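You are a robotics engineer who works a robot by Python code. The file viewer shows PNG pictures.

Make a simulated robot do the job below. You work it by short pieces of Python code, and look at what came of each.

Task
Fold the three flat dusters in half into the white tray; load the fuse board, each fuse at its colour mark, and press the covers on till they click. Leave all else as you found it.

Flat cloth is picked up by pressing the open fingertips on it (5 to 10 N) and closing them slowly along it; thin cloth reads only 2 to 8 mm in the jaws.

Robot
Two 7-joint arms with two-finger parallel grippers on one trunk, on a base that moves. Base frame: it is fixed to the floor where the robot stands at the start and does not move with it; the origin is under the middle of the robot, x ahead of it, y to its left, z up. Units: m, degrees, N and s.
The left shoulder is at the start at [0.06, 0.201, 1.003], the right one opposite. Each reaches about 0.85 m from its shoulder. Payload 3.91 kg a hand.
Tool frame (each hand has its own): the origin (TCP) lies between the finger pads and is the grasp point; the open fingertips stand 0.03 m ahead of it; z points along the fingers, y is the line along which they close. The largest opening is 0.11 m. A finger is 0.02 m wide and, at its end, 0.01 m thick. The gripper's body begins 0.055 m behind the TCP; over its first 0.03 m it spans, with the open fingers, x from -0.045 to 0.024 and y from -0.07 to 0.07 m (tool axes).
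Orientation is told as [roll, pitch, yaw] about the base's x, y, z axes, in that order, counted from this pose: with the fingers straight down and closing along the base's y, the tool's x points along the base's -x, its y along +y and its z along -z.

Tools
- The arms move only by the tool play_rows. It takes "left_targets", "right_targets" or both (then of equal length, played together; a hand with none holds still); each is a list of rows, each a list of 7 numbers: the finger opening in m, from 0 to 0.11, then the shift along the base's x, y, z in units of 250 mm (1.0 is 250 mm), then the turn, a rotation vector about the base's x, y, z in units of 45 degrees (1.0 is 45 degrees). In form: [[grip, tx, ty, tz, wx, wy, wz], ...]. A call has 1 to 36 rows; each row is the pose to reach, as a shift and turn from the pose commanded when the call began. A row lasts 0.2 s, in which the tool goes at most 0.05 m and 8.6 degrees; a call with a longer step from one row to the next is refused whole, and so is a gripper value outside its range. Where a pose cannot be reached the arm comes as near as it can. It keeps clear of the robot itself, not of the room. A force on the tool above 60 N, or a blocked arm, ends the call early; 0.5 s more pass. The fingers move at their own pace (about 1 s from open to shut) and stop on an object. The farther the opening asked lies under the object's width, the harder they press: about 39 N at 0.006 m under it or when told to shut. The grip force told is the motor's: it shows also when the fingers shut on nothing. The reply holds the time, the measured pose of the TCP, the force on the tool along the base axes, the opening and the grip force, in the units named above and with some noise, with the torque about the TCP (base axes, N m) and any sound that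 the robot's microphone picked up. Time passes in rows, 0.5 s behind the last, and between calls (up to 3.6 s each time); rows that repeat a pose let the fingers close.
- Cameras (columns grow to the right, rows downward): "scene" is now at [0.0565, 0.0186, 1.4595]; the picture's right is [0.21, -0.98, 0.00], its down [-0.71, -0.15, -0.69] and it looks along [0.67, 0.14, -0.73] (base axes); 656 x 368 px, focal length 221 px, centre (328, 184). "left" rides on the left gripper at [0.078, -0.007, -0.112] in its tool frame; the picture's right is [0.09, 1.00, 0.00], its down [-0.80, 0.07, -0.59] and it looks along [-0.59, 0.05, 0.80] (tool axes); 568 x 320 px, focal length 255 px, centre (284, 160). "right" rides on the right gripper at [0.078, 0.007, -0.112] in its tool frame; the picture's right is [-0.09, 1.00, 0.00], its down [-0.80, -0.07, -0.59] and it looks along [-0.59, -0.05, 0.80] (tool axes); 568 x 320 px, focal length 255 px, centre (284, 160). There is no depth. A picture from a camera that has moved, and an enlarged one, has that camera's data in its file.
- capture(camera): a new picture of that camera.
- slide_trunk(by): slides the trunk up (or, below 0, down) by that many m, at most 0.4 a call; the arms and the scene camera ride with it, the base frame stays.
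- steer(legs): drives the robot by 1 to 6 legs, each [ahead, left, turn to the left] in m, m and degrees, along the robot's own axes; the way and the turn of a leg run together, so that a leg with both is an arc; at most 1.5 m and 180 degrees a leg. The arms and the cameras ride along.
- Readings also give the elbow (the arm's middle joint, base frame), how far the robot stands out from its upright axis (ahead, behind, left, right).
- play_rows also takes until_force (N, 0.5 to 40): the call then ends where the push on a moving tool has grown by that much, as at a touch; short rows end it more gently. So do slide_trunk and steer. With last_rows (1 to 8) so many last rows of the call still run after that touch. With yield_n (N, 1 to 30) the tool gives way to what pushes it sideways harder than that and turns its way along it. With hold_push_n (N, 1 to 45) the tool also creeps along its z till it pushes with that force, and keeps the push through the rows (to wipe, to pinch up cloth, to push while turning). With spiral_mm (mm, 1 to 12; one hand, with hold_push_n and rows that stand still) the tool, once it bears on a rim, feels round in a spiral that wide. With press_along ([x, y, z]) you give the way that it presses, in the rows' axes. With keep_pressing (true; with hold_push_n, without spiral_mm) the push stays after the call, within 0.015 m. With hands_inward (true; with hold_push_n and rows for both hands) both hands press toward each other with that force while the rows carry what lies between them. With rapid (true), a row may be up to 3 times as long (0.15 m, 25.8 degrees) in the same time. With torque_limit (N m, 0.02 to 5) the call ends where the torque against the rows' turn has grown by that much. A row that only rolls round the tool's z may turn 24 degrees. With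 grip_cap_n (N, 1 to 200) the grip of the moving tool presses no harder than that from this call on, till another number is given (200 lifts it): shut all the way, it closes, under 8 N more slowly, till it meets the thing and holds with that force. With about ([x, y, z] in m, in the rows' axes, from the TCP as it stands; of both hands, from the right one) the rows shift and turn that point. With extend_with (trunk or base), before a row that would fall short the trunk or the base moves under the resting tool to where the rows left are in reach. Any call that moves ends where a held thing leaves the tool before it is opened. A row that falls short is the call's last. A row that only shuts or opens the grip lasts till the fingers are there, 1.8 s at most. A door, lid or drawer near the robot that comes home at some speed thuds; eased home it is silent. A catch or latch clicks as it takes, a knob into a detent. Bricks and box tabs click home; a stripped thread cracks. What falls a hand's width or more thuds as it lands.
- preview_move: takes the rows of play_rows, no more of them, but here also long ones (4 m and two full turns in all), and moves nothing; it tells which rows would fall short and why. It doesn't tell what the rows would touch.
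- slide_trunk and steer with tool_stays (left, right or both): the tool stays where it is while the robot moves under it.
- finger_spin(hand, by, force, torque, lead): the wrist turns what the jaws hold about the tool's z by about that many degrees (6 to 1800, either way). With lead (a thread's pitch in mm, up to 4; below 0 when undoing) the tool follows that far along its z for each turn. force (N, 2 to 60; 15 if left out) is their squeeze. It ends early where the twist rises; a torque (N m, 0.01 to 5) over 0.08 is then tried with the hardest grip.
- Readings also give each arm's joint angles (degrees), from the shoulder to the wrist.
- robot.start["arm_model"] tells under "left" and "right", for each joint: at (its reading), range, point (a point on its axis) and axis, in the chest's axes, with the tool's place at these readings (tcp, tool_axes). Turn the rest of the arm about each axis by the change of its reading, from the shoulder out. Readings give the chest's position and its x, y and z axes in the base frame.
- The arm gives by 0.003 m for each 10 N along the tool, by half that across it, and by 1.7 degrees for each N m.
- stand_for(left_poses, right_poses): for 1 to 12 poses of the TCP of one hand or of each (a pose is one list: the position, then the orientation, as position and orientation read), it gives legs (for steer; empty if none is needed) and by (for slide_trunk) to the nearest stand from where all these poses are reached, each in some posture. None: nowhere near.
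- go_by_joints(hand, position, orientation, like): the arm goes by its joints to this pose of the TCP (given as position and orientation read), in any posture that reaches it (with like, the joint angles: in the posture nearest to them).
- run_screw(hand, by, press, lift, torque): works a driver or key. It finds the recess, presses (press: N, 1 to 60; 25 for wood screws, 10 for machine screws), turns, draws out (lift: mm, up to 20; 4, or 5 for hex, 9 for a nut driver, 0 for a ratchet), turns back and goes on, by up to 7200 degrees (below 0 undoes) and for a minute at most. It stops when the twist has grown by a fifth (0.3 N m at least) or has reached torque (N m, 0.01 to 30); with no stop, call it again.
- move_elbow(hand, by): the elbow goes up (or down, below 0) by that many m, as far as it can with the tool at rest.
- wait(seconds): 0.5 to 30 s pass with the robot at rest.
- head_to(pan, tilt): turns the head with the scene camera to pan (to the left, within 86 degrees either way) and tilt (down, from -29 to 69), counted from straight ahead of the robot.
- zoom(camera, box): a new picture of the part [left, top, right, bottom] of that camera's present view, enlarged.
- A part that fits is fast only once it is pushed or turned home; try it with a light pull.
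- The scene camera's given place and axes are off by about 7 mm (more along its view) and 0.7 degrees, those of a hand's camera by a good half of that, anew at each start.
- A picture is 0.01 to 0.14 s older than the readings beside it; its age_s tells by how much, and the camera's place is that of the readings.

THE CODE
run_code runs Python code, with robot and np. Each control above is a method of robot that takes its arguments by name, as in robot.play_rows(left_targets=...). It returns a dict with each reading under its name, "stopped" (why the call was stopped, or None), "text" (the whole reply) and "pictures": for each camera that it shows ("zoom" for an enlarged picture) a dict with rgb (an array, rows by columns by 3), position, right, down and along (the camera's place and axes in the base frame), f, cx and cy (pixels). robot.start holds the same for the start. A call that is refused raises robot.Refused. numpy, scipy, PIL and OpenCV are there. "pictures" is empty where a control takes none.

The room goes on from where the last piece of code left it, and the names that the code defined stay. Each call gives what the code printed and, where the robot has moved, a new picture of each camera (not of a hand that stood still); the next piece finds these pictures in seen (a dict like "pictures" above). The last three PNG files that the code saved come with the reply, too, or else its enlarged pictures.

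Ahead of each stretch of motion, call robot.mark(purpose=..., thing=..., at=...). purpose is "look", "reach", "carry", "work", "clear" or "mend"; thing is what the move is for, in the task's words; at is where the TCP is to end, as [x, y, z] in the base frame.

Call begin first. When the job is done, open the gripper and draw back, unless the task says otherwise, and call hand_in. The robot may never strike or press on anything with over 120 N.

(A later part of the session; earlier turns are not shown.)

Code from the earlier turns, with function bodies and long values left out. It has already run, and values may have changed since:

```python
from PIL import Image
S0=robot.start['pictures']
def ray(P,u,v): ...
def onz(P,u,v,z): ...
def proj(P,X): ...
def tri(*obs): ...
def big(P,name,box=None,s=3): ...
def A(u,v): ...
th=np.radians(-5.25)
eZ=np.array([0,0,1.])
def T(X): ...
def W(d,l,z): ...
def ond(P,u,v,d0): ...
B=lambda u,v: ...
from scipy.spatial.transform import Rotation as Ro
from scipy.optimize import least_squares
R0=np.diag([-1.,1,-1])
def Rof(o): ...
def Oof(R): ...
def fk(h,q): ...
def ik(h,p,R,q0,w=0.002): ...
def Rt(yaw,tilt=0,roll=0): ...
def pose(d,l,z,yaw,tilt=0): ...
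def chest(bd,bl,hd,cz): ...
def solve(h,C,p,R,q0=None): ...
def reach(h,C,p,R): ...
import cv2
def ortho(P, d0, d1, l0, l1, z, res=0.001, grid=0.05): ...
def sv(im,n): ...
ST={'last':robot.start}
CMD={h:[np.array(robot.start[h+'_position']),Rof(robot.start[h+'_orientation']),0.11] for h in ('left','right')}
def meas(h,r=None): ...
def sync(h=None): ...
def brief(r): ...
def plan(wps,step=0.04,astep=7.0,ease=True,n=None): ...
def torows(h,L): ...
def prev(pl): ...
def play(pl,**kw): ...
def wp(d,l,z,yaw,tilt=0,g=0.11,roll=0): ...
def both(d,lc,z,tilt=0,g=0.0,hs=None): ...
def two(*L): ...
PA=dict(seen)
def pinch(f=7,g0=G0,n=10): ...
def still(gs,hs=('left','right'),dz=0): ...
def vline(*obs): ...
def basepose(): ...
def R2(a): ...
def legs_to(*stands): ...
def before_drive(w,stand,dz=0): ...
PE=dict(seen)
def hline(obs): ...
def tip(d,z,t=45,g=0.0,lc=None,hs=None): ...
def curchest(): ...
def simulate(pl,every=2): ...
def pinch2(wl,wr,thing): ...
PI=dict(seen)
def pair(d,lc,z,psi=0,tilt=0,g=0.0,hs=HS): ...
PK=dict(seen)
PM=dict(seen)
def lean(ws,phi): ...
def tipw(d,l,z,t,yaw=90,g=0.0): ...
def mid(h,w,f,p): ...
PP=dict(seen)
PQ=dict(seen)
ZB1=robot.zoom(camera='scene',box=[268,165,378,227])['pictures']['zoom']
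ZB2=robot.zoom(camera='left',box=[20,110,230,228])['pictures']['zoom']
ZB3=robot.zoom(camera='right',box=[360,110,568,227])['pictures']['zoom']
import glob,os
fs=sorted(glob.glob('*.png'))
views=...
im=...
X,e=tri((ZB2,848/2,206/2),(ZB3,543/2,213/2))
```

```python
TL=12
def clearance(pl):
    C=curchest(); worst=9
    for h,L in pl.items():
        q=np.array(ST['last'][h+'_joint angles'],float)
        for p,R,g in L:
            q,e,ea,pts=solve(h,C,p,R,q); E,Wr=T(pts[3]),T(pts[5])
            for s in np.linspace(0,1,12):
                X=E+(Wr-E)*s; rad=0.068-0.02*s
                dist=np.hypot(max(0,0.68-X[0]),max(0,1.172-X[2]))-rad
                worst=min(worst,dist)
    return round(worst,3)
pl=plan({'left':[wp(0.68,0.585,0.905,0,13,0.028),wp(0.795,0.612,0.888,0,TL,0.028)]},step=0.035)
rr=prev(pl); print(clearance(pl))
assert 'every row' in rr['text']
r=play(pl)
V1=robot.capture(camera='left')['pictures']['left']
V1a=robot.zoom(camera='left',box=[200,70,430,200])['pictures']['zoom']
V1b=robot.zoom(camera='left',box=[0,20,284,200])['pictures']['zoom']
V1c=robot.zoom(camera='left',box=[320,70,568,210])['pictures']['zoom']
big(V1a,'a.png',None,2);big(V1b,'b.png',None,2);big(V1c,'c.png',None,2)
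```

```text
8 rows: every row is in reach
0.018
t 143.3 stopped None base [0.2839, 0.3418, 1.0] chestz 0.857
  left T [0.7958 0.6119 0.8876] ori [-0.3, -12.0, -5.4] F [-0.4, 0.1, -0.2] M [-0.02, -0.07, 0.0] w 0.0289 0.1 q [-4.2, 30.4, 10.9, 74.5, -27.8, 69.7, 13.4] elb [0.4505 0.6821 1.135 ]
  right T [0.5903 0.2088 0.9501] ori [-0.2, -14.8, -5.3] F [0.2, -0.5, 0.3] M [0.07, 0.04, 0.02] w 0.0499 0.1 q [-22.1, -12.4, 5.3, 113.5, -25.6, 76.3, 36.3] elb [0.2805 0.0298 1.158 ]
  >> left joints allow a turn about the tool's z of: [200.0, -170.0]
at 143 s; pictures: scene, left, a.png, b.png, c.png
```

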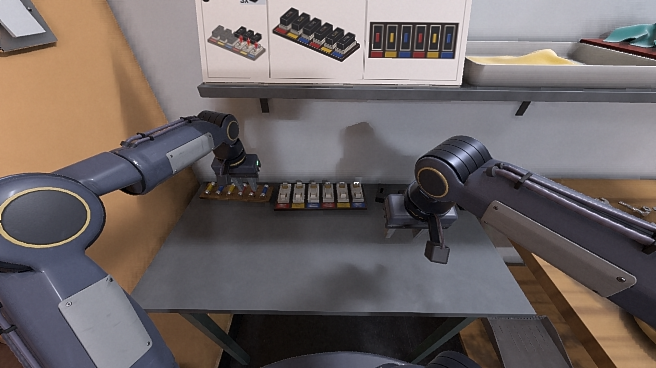

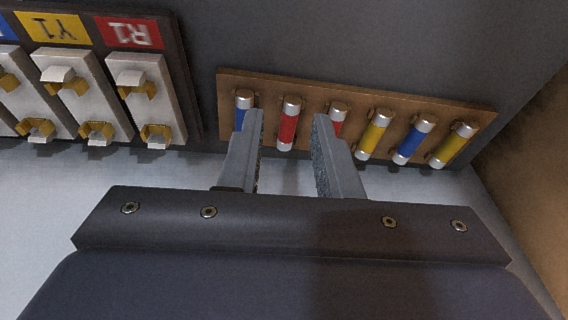

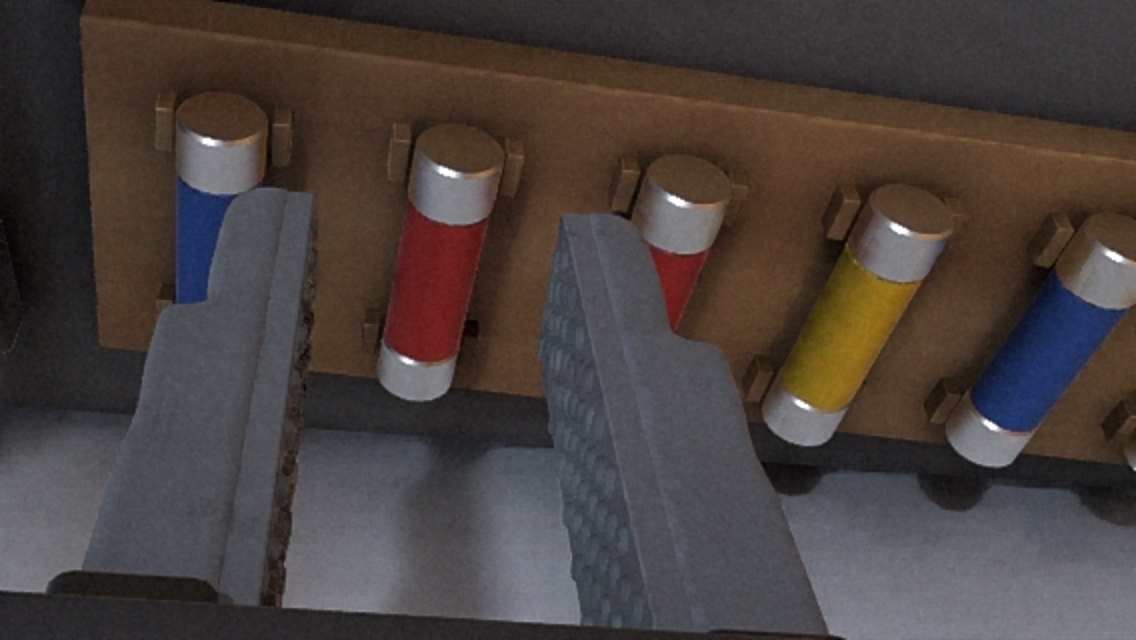

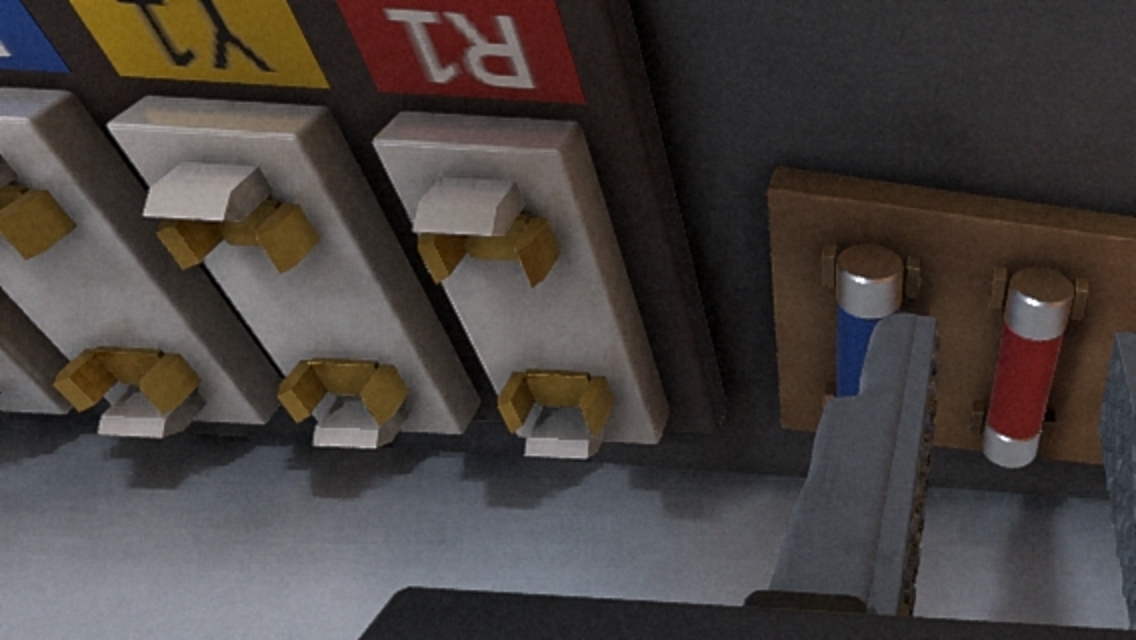

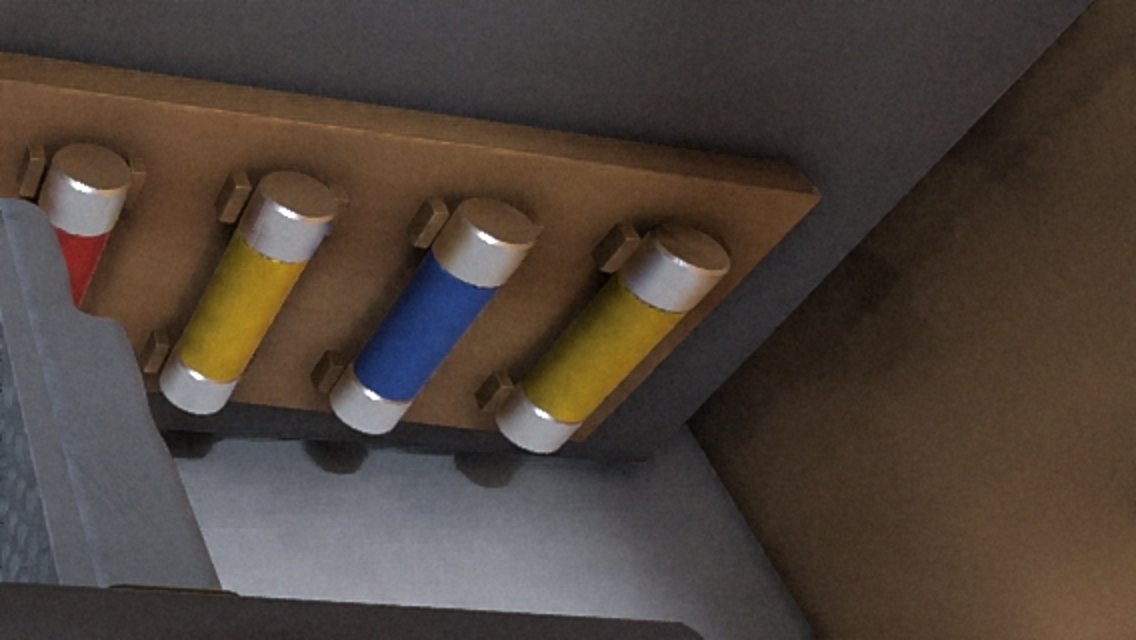

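```python
def labelmask(im,c):
    im=im.astype(float); R_,G_,B_=im[...,0],im[...,1],im[...,2]; s=im.sum(2)+1
    if c=='R': return ((R_-np.maximum(G_,B_))/s>0.17)
    if c=='Y': return ((np.minimum(R_,G_)-B_)/s>0.17)
    return ((B_-R_)/s>0.17)
LAB=['R1','Y1','B1','R2','Y2','B2']
def label_obs(P,ks,z=0.814,res=0.0002):
    out={}
    for k in ks:
        l0=0.5115-0.048*k; d0=0.7745+0.0018*k
        im=ortho(P,d0-0.016,d0+0.016,l0-0.027,l0+0.027,z,res,0)
        m=labelmask(im,LAB[k][0]).astype('u1'); m=cv2.morphologyEx(m,cv2.MORPH_OPEN,np.ones((3,3)))
        pts=cv2.findNonZero(m)
        if pts is None: continue
        hull=cv2.convexHull(pts); M=cv2.moments(hull); rect=cv2.minAreaRect(hull)
        x,y=M['m10']/M['m00']+.5,M['m01']/M['m00']+.5
        X=W(d0+0.016-y*res,l0+0.027-x*res,z); out[k]=proj(P,X)
        print('   ',LAB[k],T(X),np.round(np.array(rect[1])*res,4),round(rect[2],1))
    return out
OBS=[]
for h,n,P,ks in [('left','PI',PI['left'],[1,2,3]),('left','PP',PP['left'],range(6)),('left','ZB2',ZB2,[1,2,3,4,5]),('left','V1',V1,[0,1]),('right','PI',PI['right'],[3,4,5]),('right','PP',PP['right'],[3,4,5]),('right','ZB3',ZB3,[0,1,2,3]),('right','S0',S0['right'],[0,1])]:
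    print(h,n)
    for k,uv in label_obs(P,ks).items(): OBS.append((h,P,'L%d'%k,uv,0.35*P['f']/254.7 if n in('PP','S0') else 0.3*P['f']/254.7))
p,R=meas('left'); w=ST['last']['left_gripper_width']
print('cam in tool',R.T@(V1['position']-p))
for s in (-1,1): print(2*proj(V1a,p+R@np.array([0.01,s*w/2,0.03])))
```

```text
left PI
    Y1 [0.7774 0.4621 0.814 ] [0.0213 0.0399] 87.9
    B1 [0.7784 0.4155 0.814 ] [0.0182 0.0377] 88.5
    R2 [0.7801 0.3686 0.814 ] [0.021  0.0412] 87.8
left PP
    R1 [0.7726 0.5093 0.814 ] [0.0435 0.0266] 1.2
    Y1 [0.7743 0.4621 0.814 ] [0.0247 0.0427] 87.9
    B1 [0.7764 0.415  0.814 ] [0.019  0.0383] 88.1
    R2 [0.7774 0.3686 0.814 ] [0.0237 0.0433] 88.7
    Y2 [0.7793 0.3213 0.814 ] [0.0227 0.0425] 88.0
    B2 [0.7808 0.2742 0.814 ] [0.0202 0.0393] 88.1
left ZB2
    Y1 [0.7747 0.4624 0.814 ] [0.0207 0.0396] 88.0
    B1 [0.7761 0.4155 0.814 ] [0.0195 0.0388] 88.2
    R2 [0.7779 0.3682 0.814 ] [0.0206 0.04  ] 88.3
    Y2 [0.7795 0.3208 0.814 ] [0.0205 0.0399] 88.5
    B2 [0.7809 0.2736 0.814 ] [0.0194 0.0391] 88.4
left V1
    R1 [0.7732 0.51   0.814 ] [0.0201 0.0404] 88.4
    Y1 [0.7748 0.4624 0.814 ] [0.02   0.0406] 88.0
right PI
    R2 [0.7836 0.3686 0.814 ] [0.0222 0.0421] 87.1
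    Y2 [0.7854 0.3203 0.814 ] [0.0217 0.0407] 89.4
    B2 [0.7868 0.2726 0.814 ] [0.0199 0.0397] 87.8
right PP
    R2 [0.777  0.3714 0.814 ] [0.025  0.0432] 90.0
    Y2 [0.7791 0.3239 0.814 ] [0.0234 0.0431] 89.7
    B2 [0.7816 0.2764 0.814 ] [0.0216 0.0408] 87.9
right ZB3
    R1 [0.7747 0.5127 0.814 ] [0.0212 0.0402] 87.5
    Y1 [0.7766 0.4647 0.814 ] [0.0214 0.0402] 87.9
    B1 [0.7784 0.4172 0.814 ] [0.0201 0.0396] 87.9
    R2 [0.7802 0.3693 0.814 ] [0.0211 0.0402] 88.4
right S0
    R1 [0.7744 0.5144 0.814 ] [0.0283 0.0537] 88.8
    Y1 [0.776  0.4694 0.814 ] [0.027 0.042] 87.6
cam in tool [ 0.0778 -0.0063 -0.1119]
[299.9027 192.3786]
[533.477  211.2223]
at 143 s; pictures: none, as the robot has not moved
```

```python
FL=robot.zoom(camera='left',box=[235,90,345,152])['pictures']['zoom']
FR=robot.zoom(camera='right',box=[205,85,365,175])['pictures']['zoom']
def marks(P,pts,name,s=2):
    im=np.array(Image.fromarray(P['rgb']).resize((P['rgb'].shape[1]*s,P['rgb'].shape[0]*s),Image.BICUBIC))
    for X in pts:
        u,v=proj(P,X)*s
        if abs(u)<5000 and abs(v)<5000: cv2.drawMarker(im,(int(round(u-.5)),int(round(v-.5))),(0,255,0),cv2.MARKER_CROSS,9,1)
    if name: sv(im,name)
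    return im
TP={h:(meas(h),ST['last'][h+'_gripper_width']) for h in ('left','right')}
for h,P,n in (('left',FL,'a.png'),('right',FR,'b.png')):
    (p,R),w=TP[h]
    marks(P,[p+R@np.array([x,s*w/2,0.03]) for s in (-1,1) for x in (-0.01,0.01)],n)
```

```text
at 143 s; pictures: a.png, b.png
```

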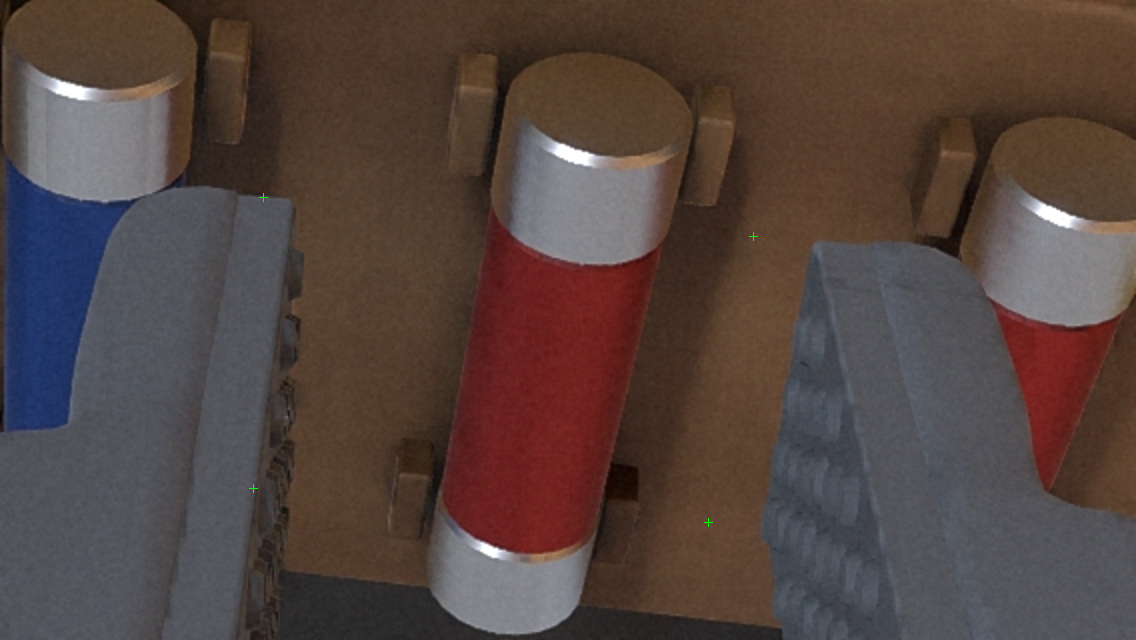

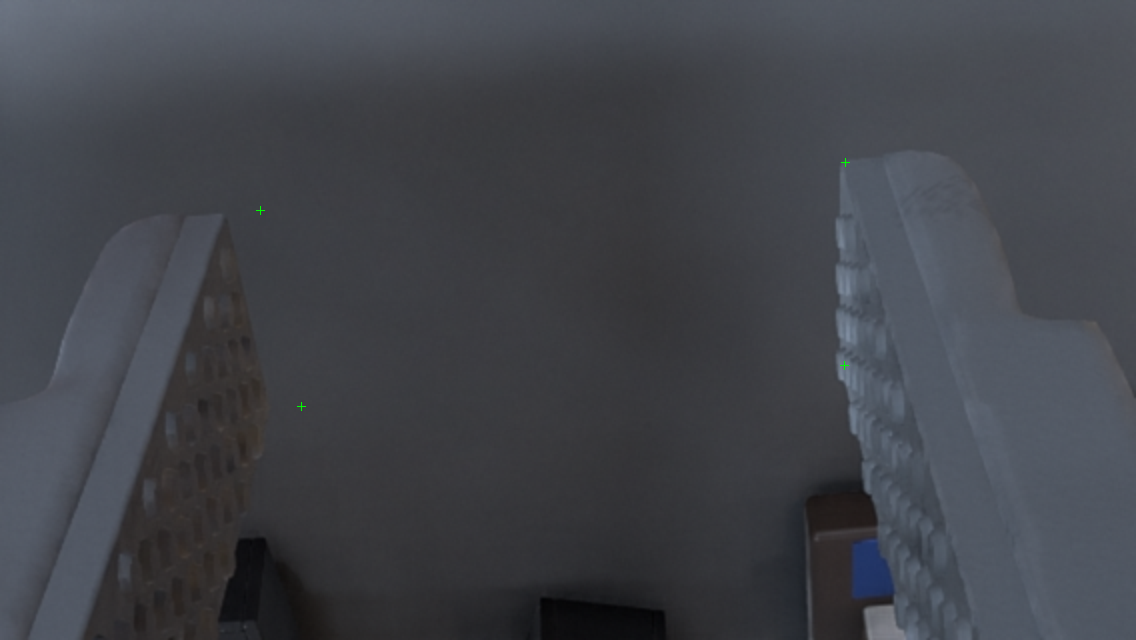

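```python
def corr(P,x):
    Rc=np.array([P['right'],P['down'],P['along']]).T
    Rn=Rc@Ro.from_rotvec(x[:3]).as_matrix()
    Q=dict(P); Q['position']=np.array(P['position'])+Rc@x[3:6]; Q['right'],Q['down'],Q['along']=Rn.T
    return Q
FO=[('left',FL,-1,(292/2,199/2)),('left',FL,1,(815/2,242/2)),('right',FR,-1,(224/2,213/2)),('right',FR,1,(841/2,159/2))]
CO=[('left',S0['left'],0,(92,68)),('right',S0['right'],0,(443,83)),('left',PA['left'],0,(62,3)),('right',S0['right'],1,(261,79)),('right',PA['right'],1,(515,12))]
def res(x,show=False):
    cam={'left':x[:6],'right':x[6:12]}; d0,l0,z0,a,pitch,pad=x[12:18]; out=[]
    for h,P,n,uv,s in OBS:
        k=int(n[1]); X=W(d0+np.sin(a)*pitch*k,l0-np.cos(a)*pitch*k,z0)
        Q=corr(P,cam[h]); dist=np.linalg.norm(X-Q['position'])
        e=(proj(Q,X)-uv)/P['f']*dist; out+=list(e/np.hypot(0.0005,dist*0.002))
        if show: print(h,n,(e*1000).round(1),end='; ')
    for h,P,s,uv in FO:
        (p,R),w=TP[h]; X=p+R@np.array([0.01,s*(w/2+pad),0.03]); e=(proj(corr(P,cam[h]),X)-uv)/P['f']*0.153; out+=list(e/[0.0002,0.0005])
        if show: print('finger',(e*1000).round(2))
    for h,P,k,uv in CO:
        X=np.r_[x[18+2*k:20+2*k],0.8025]; Q=corr(P,cam[h]); e=(proj(Q,X)-uv)/P['f']*np.linalg.norm(X-Q['position']); out+=list(e/0.0015)
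    for h in cam: out+=list(cam[h][:3]/np.radians(0.35))+list(cam[h][3:]/0.0025)
    return np.array(out)
x0=np.r_[np.zeros(12),0.7745,0.5115,0.814,0.036,0.048,0.0009,0.5069,0.1548,0.479,-0.097]
s=least_squares(res,x0,x_scale=0.001); X0=s.x; res(X0,True)
print(np.degrees(X0[:3]),X0[3:6]*1000,np.degrees(X0[6:9]),X0[9:12]*1000,X0[12:18],np.degrees(X0[15]))
cov=np.linalg.inv(s.jac.T@s.jac); print(np.sqrt(np.diag(cov))[:18]*1000)
CAM={'left':X0[:6],'right':X0[6:12]}
cl=lambda P:corr(P,CAM['left']); cr=lambda P:corr(P,CAM['right'])
```

```text
left L1 [0.1 0.4]; left L2 [0.5 0.9]; left L3 [0.2 0.7]; left L0 [-0.2 -0.3]; left L1 [ 0.1 -0.3]; left L2 [ 0.2 -0.9]; left L3 [-0.5  0. ]; left L4 [-0.2 -0.2]; left L5 [-0.2 -0.2]; left L1 [ 0.2 -0.2]; left L2 [-0.1  0. ]; left L3 [-0.1  0. ]; left L4 [0.  0.3]; left L5 [0.1 0.6]; left L0 [ 0.3 -0.3]; left L1 [ 0.5 -0.1]; right L3 [ 0.5 -0.1]; right L4 [0.6 0.4]; right L5 [-0.2  0.4]; right L3 [-0.3  0.3]; right L4 [-0.3  0.1]; right L5 [ 0.  -0.7]; right L0 [ 0.3 -0.4]; right L1 [ 0.3 -0.4]; right L2 [-0.3 -0.3]; right L3 [-0.4 -0.1]; right L0 [1.2 1. ]; right L1 [-3.   1.2]; finger [ 0.02 -0.49]
finger [-0.16 -0.53]
finger [-0.1  -0.25]
finger [ 0.08 -0.09]
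[-0.2481  0.3124  0.0128] [-3.4264 -0.4206  0.1534] [-0.0696 -0.2262  0.0829] [ 2.2937 -0.684   3.6622] [0.7736 0.5085 0.8147 0.038  0.0471 0.0009] 2.17444707219279
[1.5268 1.4357 1.1558 0.272  0.44   0.4995 1.6    1.1423 1.1331 0.2388 0.4387 0.6384 0.3974 0.3762 0.6077 2.7845 0.0976 0.1225]
at 143 s; pictures: none, as the robot has not moved
```

```python
SO=[(cl(V1b),0,-1,(412,232),(493,236)),(cl(V1b),0,1,(525,455),(590,458)),(cl(V1b),1,-1,(144,216),(224,221)),(cl(V1b),1,1,(313,446),(377,448)),(cl(V1b),2,1,(99,433),(163,437)),
(cl(ZB2),1,-1,(933,364),(990,366)),(cl(ZB2),2,-1,(747,356),(803,358)),(cl(ZB2),3,-1,(559,348),(617,350)),(cl(ZB2),4,-1,(370,340),(427,342)),(cl(ZB2),5,-1,(179,329),(237,332)),(cl(ZB2),5,1,(312,448),(362,450)),
(cr(ZB3),0,-1,(831,346),(889,340)),(cr(ZB3),0,1,(711,466),(765,462)),(cr(ZB3),1,-1,(628,362),(687,357)),(cr(ZB3),2,-1,(431,379),(488,374)),(cr(ZB3),3,-1,(238,396),(296,391))]
def sock(b,k,u=0,v=0,z=0):
    d0,l0,a,pitch=b[:4]  # u along socket (away), v to the left
    y=v-pitch*k
    return W(d0+np.cos(a)*u-np.sin(a)*y,l0+np.sin(a)*u+np.cos(a)*y,z)
def fs(x):
    out=[]
    for P,k,e,p1,p2 in SO:
        for sg,pp in ((-1,p1),(1,p2)):
            X=sock(x,k,e*x[4],sg*x[5],x[6]); out+=list((proj(P,X)-np.array(pp)/2)/P['f']*np.linalg.norm(X-P['position'])*1000)
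    return np.array(out)
so=least_squares(fs,[0.83,0.511,0.038,0.047,0.03,0.007,0.845],x_scale=0.001); BD=so.x
print(BD,np.degrees(BD[2]),so.fun.round(1))
# block top corners
for P,Q,a,b in [(cl(V1b),cr(ZB3),(375,143),(776,281)),(cl(V1b),cr(ZB3),(562,152),(918,270)),(cl(V1b),cr(ZB3),(659,442),(0,0))][:2]:
    X,e=tri((P,a[0]/2,a[1]/2),(Q,b[0]/2,b[1]/2)); print('block',T(X),e)
# clip tips
X,e=tri((cl(V1b),436/2,284/2),(cr(ZB3),786/2,366/2)); print('clip tip',T(X),e)
ZQ=PQ['left']; 
X,e=tri((cl(V1a),82/2,15/2),(cr(ZB3),978/2,243/2)); print('rack corner',T(X),e)
X,e=tri((cl(V1a),221/2,118/2),(cr(ZB3),1056/2,286/2)); print('blue fuse near face',T(X),e)
```

```text
[0.8242 0.51   0.0336 0.047  0.0287 0.007  0.8404] 1.9264495591419335 [ 0.2  0.  -0.   0.1  0.1  0.1 -0.5  0.1 -0.2  0.3  0.1  0.1  0.1 -0.3  0.  -0.   0.   0.4  0.2  0.1  0.2  0.2 -0.3  0.4  0.   0.1  0.   0.2  0.1 -0.1 -0.4
  0.1 -0.1 -0.3 -0.1 -0.1 -0.1  0.4 -0.3  0.3 -0.1  0.2  0.1  0.3 -0.8 -0.1  0.2  0.2  0.1 -0.6 -0.  -0.6 -0.1  0.   0.1  0.   0.1 -0.3  0.5 -0.2  0.4 -0.6
  0.1 -0.5]
block [0.7872 0.4925 0.8261] [array([ 0.1, -0.4]), array([-0.1,  0.2])]
block [0.7862 0.5257 0.8259] [array([-0.2,  0.7]), array([ 0.3, -0.6])]
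clip tip [0.8084 0.5003 0.8379] [array([ 0.2, -0.7]), array([-0.1,  0.5])]
rack corner [0.7997 0.5585 0.8094] [array([-0.1,  0.2]), array([ 0.1, -0.2])]
blue fuse near face [0.8102 0.5799 0.8173] [array([-0.1,  0.1]), array([ 0.1, -0.1])]
at 143 s; pictures: none, as the robot has not moved
```

```python
ZF_=0.8172
nf=[(V1a,221,118),(FL,599,104),(V1c,91,167),(V1c,296,194),(V1c,497,222),(V1c,691,250)]
NF=np.array([T(onz(cl(P),u/2,v/2,ZF_)) for P,u,v in nf]); print(NF)
print('rack edge',T(onz(cl(V1a),82/2,15/2,0.8094)),T(onz(cl(V1c),819/2,193/2,0.8094)))
print('wall corner',T(onz(cl(V1c),688/2,421/2,0.802)),T(ond(cl(V1c),830/2,635/2,0.895)))
def fusepts(c,a,r=0.00715,L=0.0255):
    ax=W(np.cos(a),np.sin(a),0); sd=W(-np.sin(a),np.cos(a),0)
    return [c+e*L*ax+r*(np.cos(t)*sd+np.sin(t)*eZ) for e in (-1,1) for t in np.linspace(0,2*np.pi,12,endpoint=False)]
aR=np.radians(-1.7)
FU=[W(*n)+0.0255*W(np.cos(aR),np.sin(aR),0) for n in NF]
marks(cl(V1a),sum([fusepts(c,aR) for c in FU],[]),'a.png');marks(cl(V1c),sum([fusepts(c,aR) for c in FU],[]),'b.png');_=marks(cl(FL),sum([fusepts(c,aR) for c in FU],[]),'c.png')
```

```text
[[0.8103 0.5799 0.8172]
 [0.8121 0.6168 0.8172]
 [0.8145 0.6535 0.8172]
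 [0.8165 0.6902 0.8172]
 [0.8189 0.7275 0.8172]
 [0.8216 0.7651 0.8172]]
rack edge [0.7996 0.5585 0.8094] [0.8126 0.787  0.8094]
wall corner [0.8816 0.8116 0.802 ] [0.895  0.8293 0.8489]
at 143 s; pictures: a.png, b.png, c.png
```

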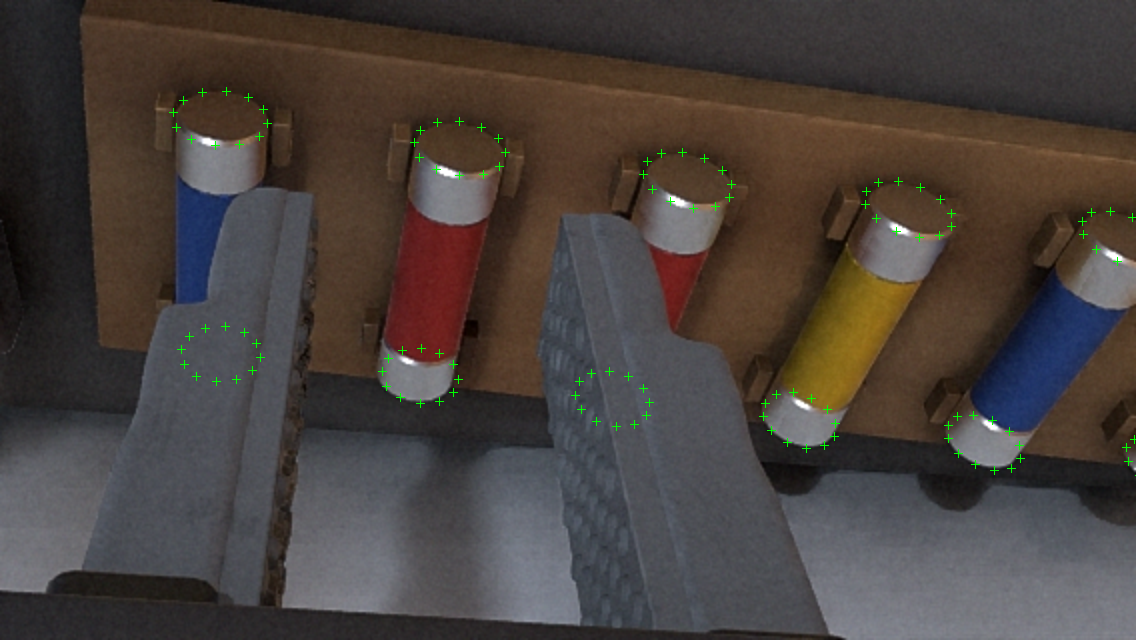

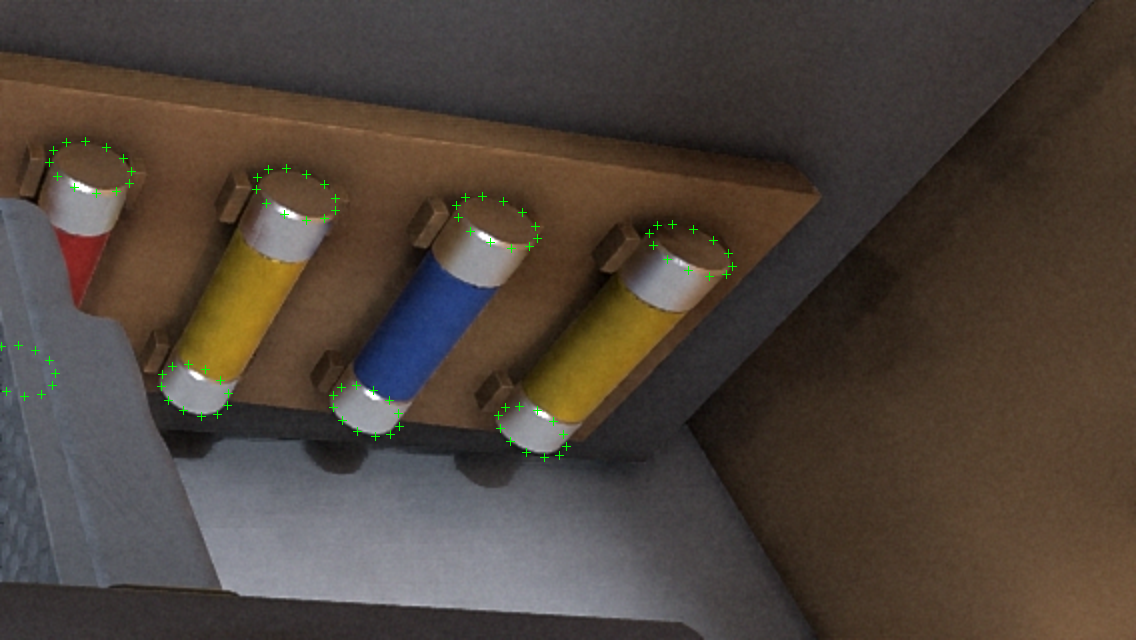

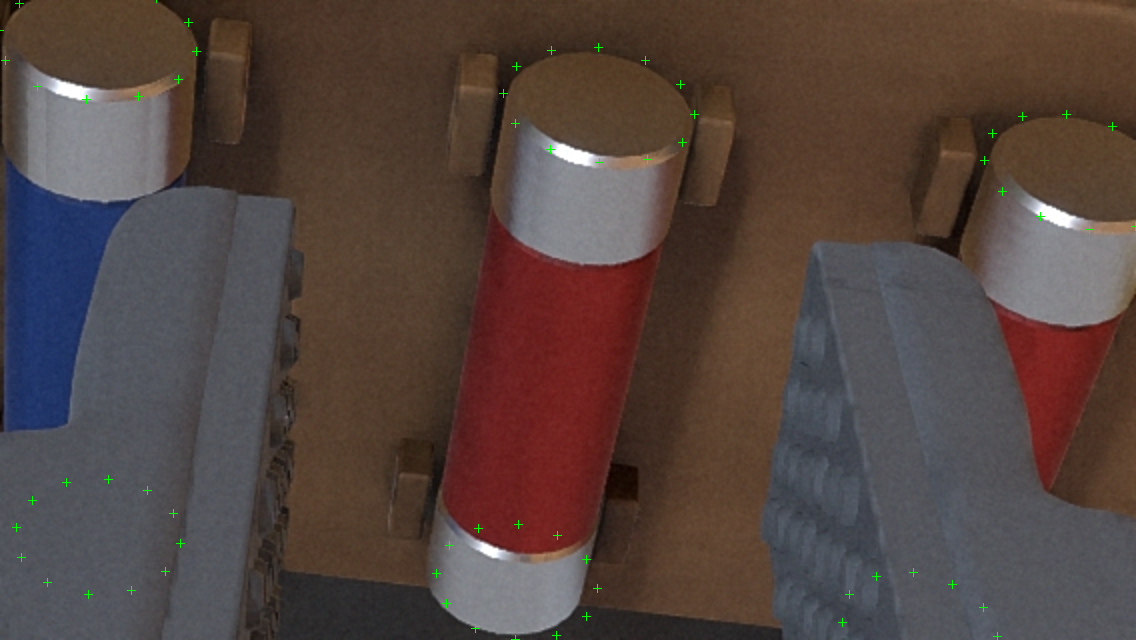

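```python
aR=-3.1; aB=np.degrees(BD[2])+0.1
FU=[W(*n)+0.0253*W(np.cos(np.radians(aR)),np.sin(np.radians(aR)),0) for n in NF]
def Rf(a,tilt=TL,roll=0):
    return Ro.from_euler('z',th+np.radians(a)).as_matrix()@Ro.from_euler('x',roll,degrees=True).as_matrix()@Ro.from_euler('y',-tilt,degrees=True).as_matrix()@R0
def at(X,R,g,off=(0,0,0.026)): return (np.array(X)-R@np.array(off),R,g)
up=lambda h:np.array([0,0,h])
Rr_=Rf(aR); F=FU[1]
robot.mark(purpose='reach',thing='red fuse',at=list(at(F,Rr_,0)[0]))
pl=plan({'left':[at(F+up(0.022),Rr_,0.026),at(F,Rr_,0.026)]},step=0.015)
print(clearance(pl))
r=play(pl)
G1=robot.zoom(camera='left',box=[215,40,365,200])['pictures']['zoom']
_=marks(cl(G1),fusepts(F,np.radians(aR),L=0.0253),'a.png')
p,R=meas('left'); print('fuse in tool',R.T@(F-p))
```

```text
0.02
t 144.9 stopped None base [0.2839, 0.3418, 1.0] chestz 0.857
  left T [0.8318 0.6159 0.8422] ori [0.0, -12.0, -8.3] F [-0.2, 0.0, 0.0] M [-0.01, -0.03, 0.0] w 0.0261 0.0 q [-2.5, 38.1, 10.3, 70.0, -28.6, 65.7, 9.3] elb [0.4888 0.6806 1.11  ]
  right T [0.5904 0.2087 0.9501] ori [-0.2, -14.8, -5.3] F [0.1, -0.5, 0.4] M [0.07, 0.03, 0.02] w 0.0499 0.1 q [-22.0, -12.4, 5.2, 113.5, -25.6, 76.3, 36.3] elb [0.2804 0.0308 1.158 ]
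  >> left joints allow a turn about the tool's z of: [190.0, -210.0]
fuse in tool [-0.0002 -0.0002  0.0256]
at 145 s; pictures: scene, left, a.png
```

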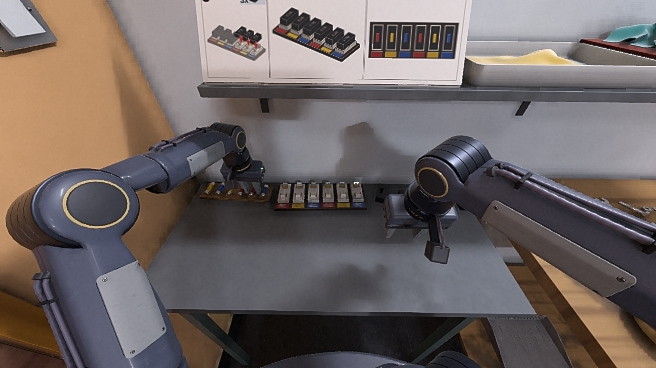

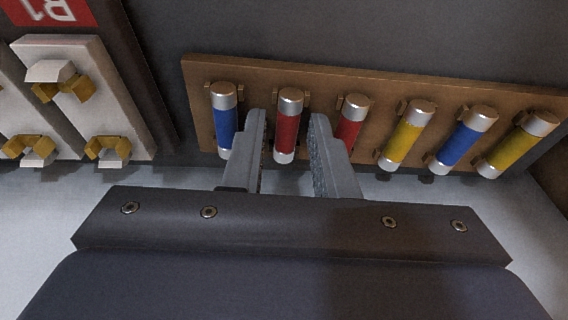

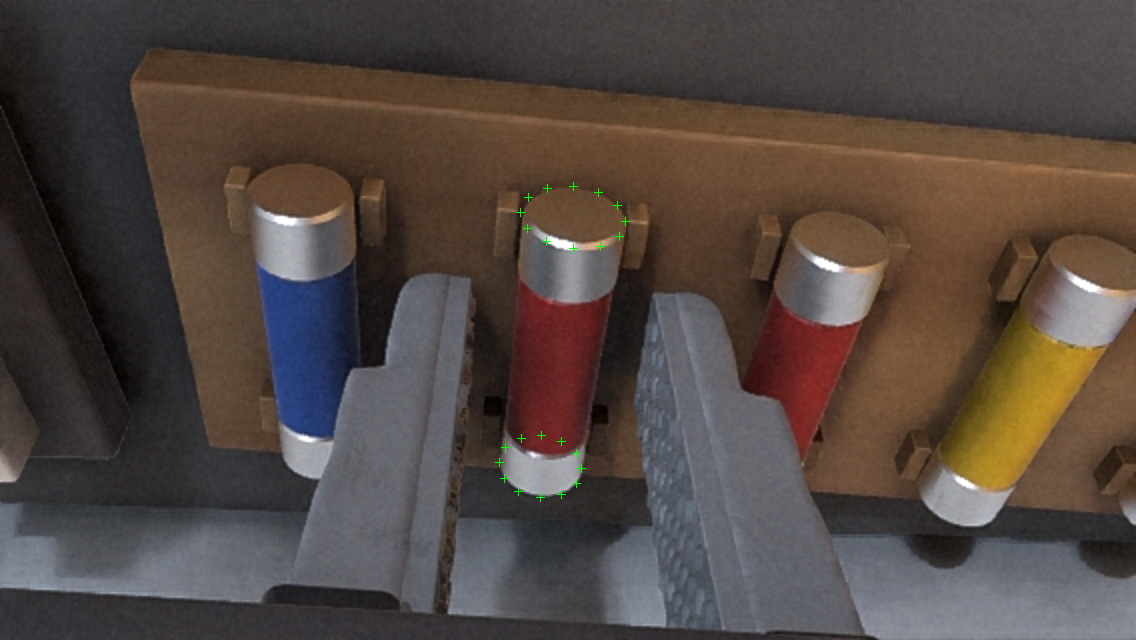

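```python
def grip(h,g):
    return play({h:[(CMD[h][0],CMD[h][1],g)]})
r=grip('left',0.0)
print(r['left_gripper_width'],r['left_gripper_force'])
assert 0.009<r['left_gripper_width']<0.016
Rb=Rf(aB); ZH=0.851
robot.mark(purpose='carry',thing='red fuse',at=list(at(sock(BD,0,z=0.834),Rb,0)[0]))
pl=plan({'left':[at(F+up(0.022),Rr_,0),at(W(0.832,0.58,0.857),Rf(-1.5),0),at(sock(BD,0,z=0.856,v=0.012),Rb,0),at(sock(BD,0,z=ZH),Rb,0)]},step=0.025)
print(clearance(pl))
r=play(pl)
G2=robot.zoom(camera='left',box=[200,40,380,200])['pictures']['zoom']
p,R=meas('left'); Xf=p+R@np.array([0,0,0.026]); print(T(Xf),T(sock(BD,0,z=ZH)))
def stoppts(k): return [sock(BD,k,e*BD[4],sg*BD[5],BD[6]) for e in (-1,1) for sg in (-1,1)]
_=marks(cl(G2),fusepts(Xf,np.radians(aB),L=0.0253)+stoppts(0)+stoppts(1),'a.png')
sv(robot.zoom(camera='scene',box=[250,150,330,215])['pictures']['zoom']['rgb'],'b.png')
```

```text
t 145.7 stopped None base [0.2839, 0.3418, 1.0] chestz 0.857
  left T [0.8317 0.6159 0.8425] ori [0.0, -12.0, -8.3] F [-0.3, 0.1, -0.1] M [-0.01, -0.04, 0.0] w 0.0125 39.3 q [-2.5, 38.1, 10.3, 69.9, -28.6, 65.9, 9.2] elb [0.4888 0.6806 1.11  ]
  right T [0.5904 0.2087 0.95  ] ori [-0.2, -14.8, -5.3] F [-0.1, -0.5, 0.3] M [0.07, 0.0, 0.02] w 0.0499 0.0 q [-22.0, -12.4, 5.2, 113.5, -25.6, 76.3, 36.3] elb [0.2804 0.0308 1.158 ]
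  >> left joints allow a turn about the tool's z of: [190.0, -210.0]
0.0125 39.3
0.02
t 148.2 stopped None base [0.2839, 0.3418, 1.0] chestz 0.857
  left T [0.8189 0.5101 0.8764] ori [0.1, -11.9, -3.5] F [-0.4, 0.4, -0.3] M [-0.06, -0.06, -0.02] w 0.0125 38.9 q [-16.3, 39.4, 9.1, 68.7, -29.7, 70.9, 26.3] elb [0.4914 0.6306 1.123 ]
  right T [0.5904 0.2085 0.95  ] ori [-0.2, -14.8, -5.3] F [-0.1, -0.4, 0.4] M [0.05, 0.0, 0.02] w 0.0499 0.1 q [-22.0, -12.4, 5.2, 113.5, -25.6, 76.3, 36.3] elb [0.2804 0.0308 1.158 ]
  >> left joints allow a turn about the tool's z of: [210.0, -190.0]
[0.8242 0.5103 0.851 ] [0.8242 0.51   0.851 ]
at 148 s; pictures: scene, left, a.png, b.png
```

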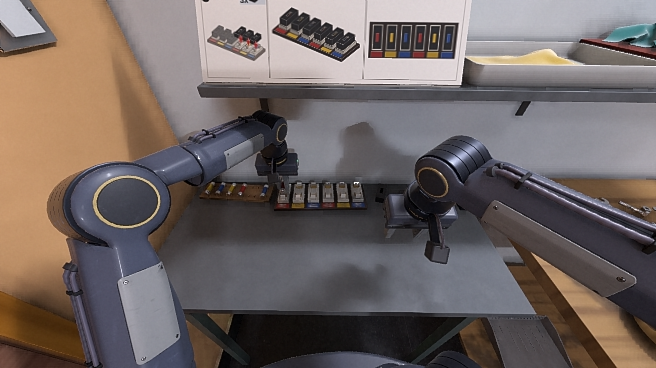

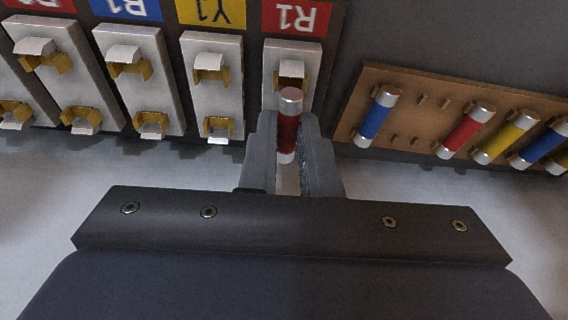

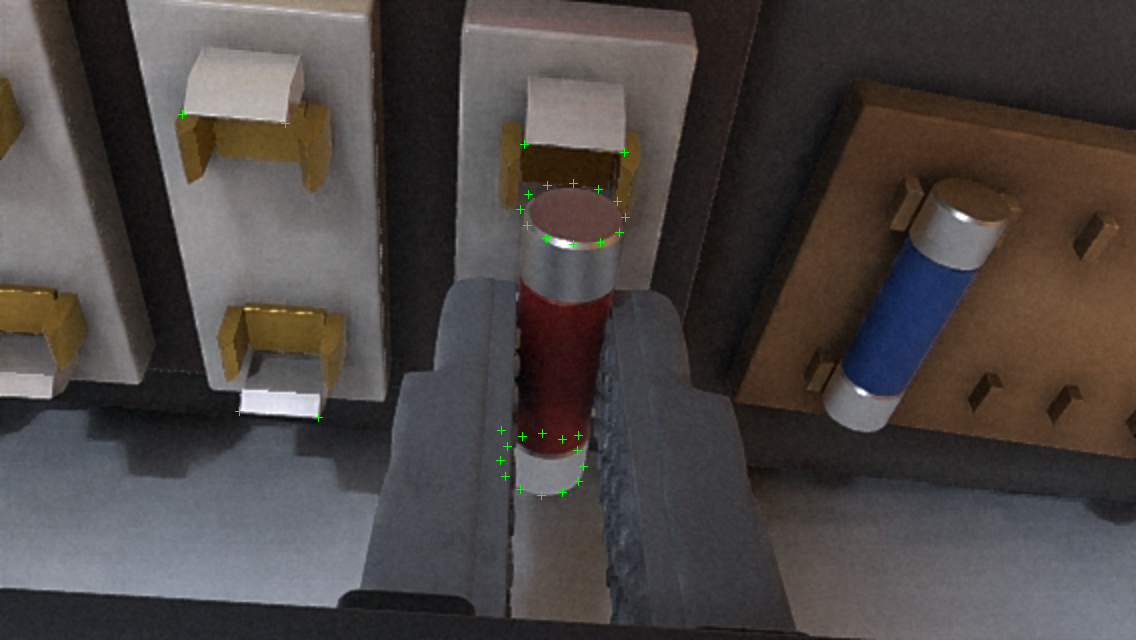

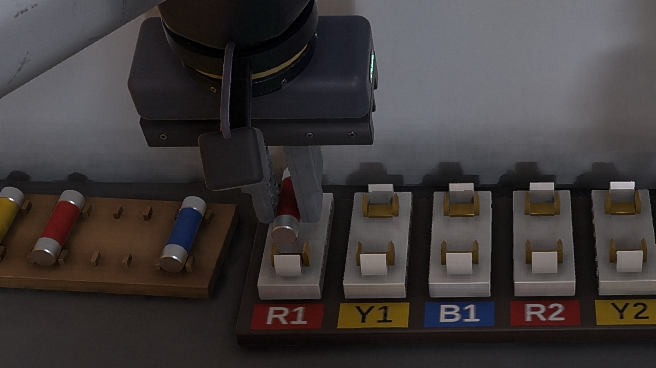

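```python
def fz(h='left',off=(0,0,0.026)):
    p,R=meas(h); return T(p+R@np.array(off))
def down(h,dz,step=0.003):
    n=int(np.ceil(dz/step)); p,R,g=CMD[h]
    return {h:[(p-up(dz*(i+1)/n),R,g) for i in range(n)]}
robot.mark(purpose='work',thing='red fuse',at=list(at(sock(BD,0,z=0.834),Rb,0)[0]))
r=play(down('left',0.033,0.003),until_force=25)
print(fz())
sv(robot.zoom(camera='scene',box=[260,160,320,215])['pictures']['zoom']['rgb'],'b.png')
G3=robot.zoom(camera='left',box=[220,50,360,190])['pictures']['zoom']
_=marks(cl(G3),fusepts(W(*fz()),np.radians(aB),L=0.0253)+stoppts(0)+stoppts(1),'a.png')
```

```text
t 151.0 stopped stopped in row 11 (left hand): the force on the tool changed by as much as was asked; the commanded pose now lies on the row's line, as far along as the tool got base [0.2839, 0.3417, 1.0] chestz 0.8569
  left T [0.8193 0.5103 0.8604] ori [-0.2, -12.2, -3.4] F [-1.7, -1.1, 2.4] M [-0.05, -0.11, 0.03] w 0.0125 39.3 q [-14.9, 39.8, 10.2, 70.9, -30.9, 68.1, 27.4] elb [0.495 0.635 1.12 ]
  right T [0.5905 0.2084 0.95  ] ori [-0.2, -14.8, -5.3] F [0.0, -0.5, 0.2] M [0.07, 0.01, 0.02] w 0.0499 0.1 q [-22.0, -12.3, 5.2, 113.4, -25.6, 76.3, 36.3] elb [0.2814 0.0309 1.158 ]
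  >> left joints allow a turn about the tool's z of: [210.0, -190.0] | stopped in row 11 (left hand): the force on the tool changed by as much as was asked; the commanded pose now lies on the row's line, as far along as the tool got
[0.8248 0.5104 0.835 ]
at 151 s; pictures: scene, left, b.png, a.png
```

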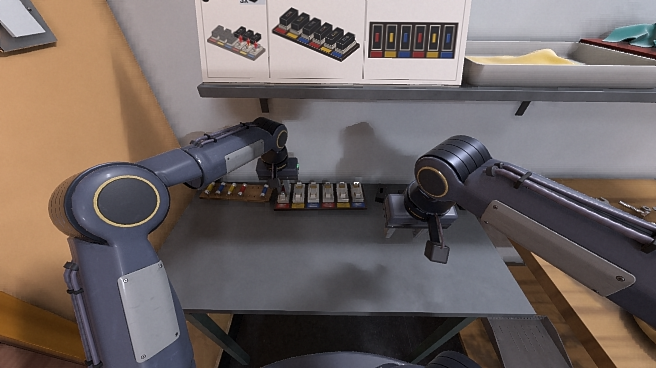

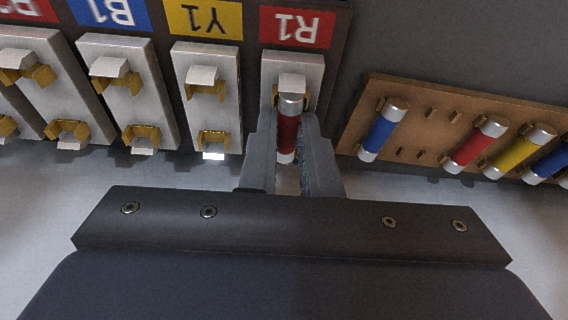

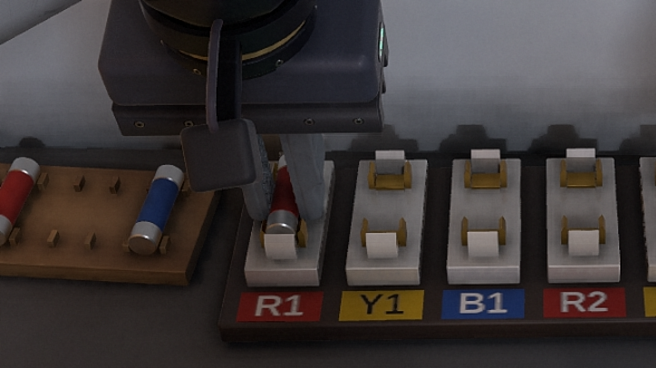

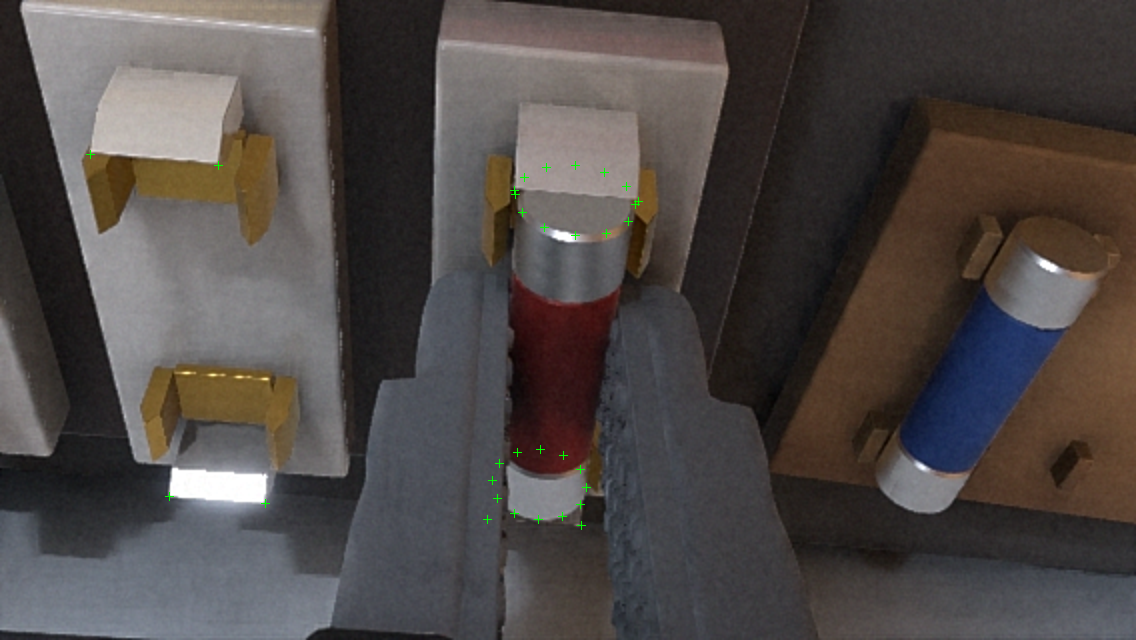

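```python
p,R=meas('left'); 
r=play({'left':[(p+up(0.002),CMD['left'][1],0)]*3})
print(fz()); print(r['text'])
```

```text
t 151.7 stopped None base [0.2839, 0.3418, 1.0] chestz 0.8572
  left T [0.8194 0.5102 0.8615] ori [-0.1, -12.1, -3.4] F [-0.4, 0.0, -0.3] M [-0.02, -0.06, 0.0] w 0.0125 38.9 q [-15.0, 39.9, 10.2, 70.7, -30.9, 68.5, 27.4] elb [0.4951 0.634  1.12  ]
  right T [0.5904 0.2085 0.9502] ori [-0.2, -14.8, -5.3] F [-0.2, -0.4, 0.3] M [0.06, -0.01, 0.02] w 0.0499 0.0 q [-22.0, -12.4, 5.2, 113.5, -25.6, 76.3, 36.3] elb [0.2804 0.0308 1.158 ]
  >> left joints allow a turn about the tool's z of: [210.0, -190.0]
[0.8248 0.5103 0.8361]
time_s: 151.7
left_position: [0.8626, 0.4331, 0.8615]
left_orientation: [-0.1, -12.1, -3.4]
left_force: [-0.4, 0.0, -0.3]
left_mean force: [-0.43, -0.11, -0.3]
left_moment: [-0.02, -0.06, 0.0]
left_gripper_width: 0.0125
left_gripper_force: 38.9
left_joint angles: [-15.0, 39.9, 10.2, 70.7, -30.9, 68.5, 27.4]
left_elbow: [0.551, 0.586, 1.12]
right_position: [0.607, 0.1536, 0.9502]
right_orientation: [-0.2, -14.8, -5.3]
right_force: [-0.2, -0.4, 0.3]
right_mean force: [-0.07, -0.51, 0.33]
right_moment: [0.06, -0.01, 0.02]
right_gripper_width: 0.0499
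right_gripper_force: 0.0
right_joint angles: [-22.0, -12.4, 5.2, 113.5, -25.6, 76.3, 36.3]
right_elbow: [0.282, 0.005, 1.158]
left joints allow a turn about the tool's z of: [210.0, -190.0]
trunk travel left (down, up): [-0.302, 0.288]
robot x, y, heading: [0.2839, 0.3418, 1.0]
stands out: [0.61, 0.29, 0.31, 0.41]
chest position: [0.2861, 0.3445, 0.8572]
chest axes: [[0.9999, 0.0144, -0.0015], [-0.0144, 0.9999, 0.0004], [0.0015, -0.0004, 1.0]]
head pan, tilt: [-5.1, 42.0]
at 152 s; pictures: scene
```

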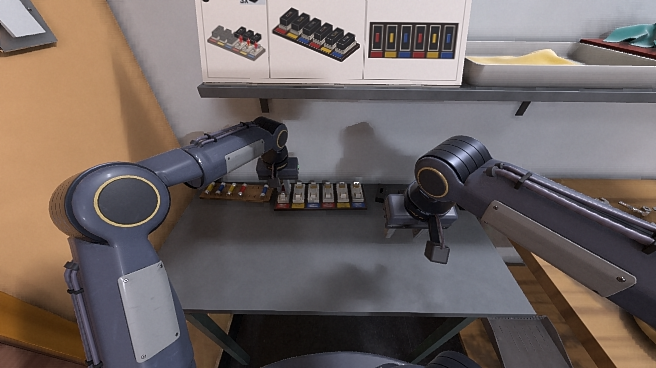

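```python
CMD['left'][0]=at(sock(BD,0,z=0.837),Rb,0)[0]+ (CMD['left'][0]-at(sock(BD,0,z=0.837),Rb,0)[0])
r=play(down('left',0.027,0.003),until_force=40)
print(fz())
G3=robot.zoom(camera='left',box=[220,50,360,190])['pictures']['zoom']
_=marks(cl(G3),fusepts(W(*fz()),np.radians(aB),L=0.0253)+stoppts(0)+stoppts(1),'a.png')
```

```text
t 154.3 stopped stopped in row 9 (left hand): the force on the tool changed by as much as was asked; the commanded pose now lies on the row's line, as far along as the tool got base [0.2839, 0.3417, 1.0] chestz 0.8569
  left T [0.8192 0.5102 0.858 ] ori [-0.3, -13.5, -3.5] F [-4.5, 0.7, 3.4] M [0.02, 0.0, -0.05] w 0.0125 38.2 q [-15.1, 39.3, 9.7, 72.5, -31.3, 65.9, 27.9] elb [0.4919 0.6357 1.122 ]
  right T [0.5902 0.2085 0.9502] ori [-0.2, -14.8, -5.3] F [0.2, -0.4, 0.2] M [0.06, 0.02, 0.02] w 0.0499 0.0 q [-22.0, -12.3, 5.2, 113.4, -25.6, 76.3, 36.3] elb [0.2814 0.0309 1.158 ]
  >> left joints allow a turn about the tool's z of: [210.0, -190.0] | stopped in row 9 (left hand): the force on the tool changed by as much as was asked; the commanded pose now lies on the row's line, as far along as the tool got
[0.8252 0.5102 0.8327]
at 154 s; pictures: scene, left, a.png
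```

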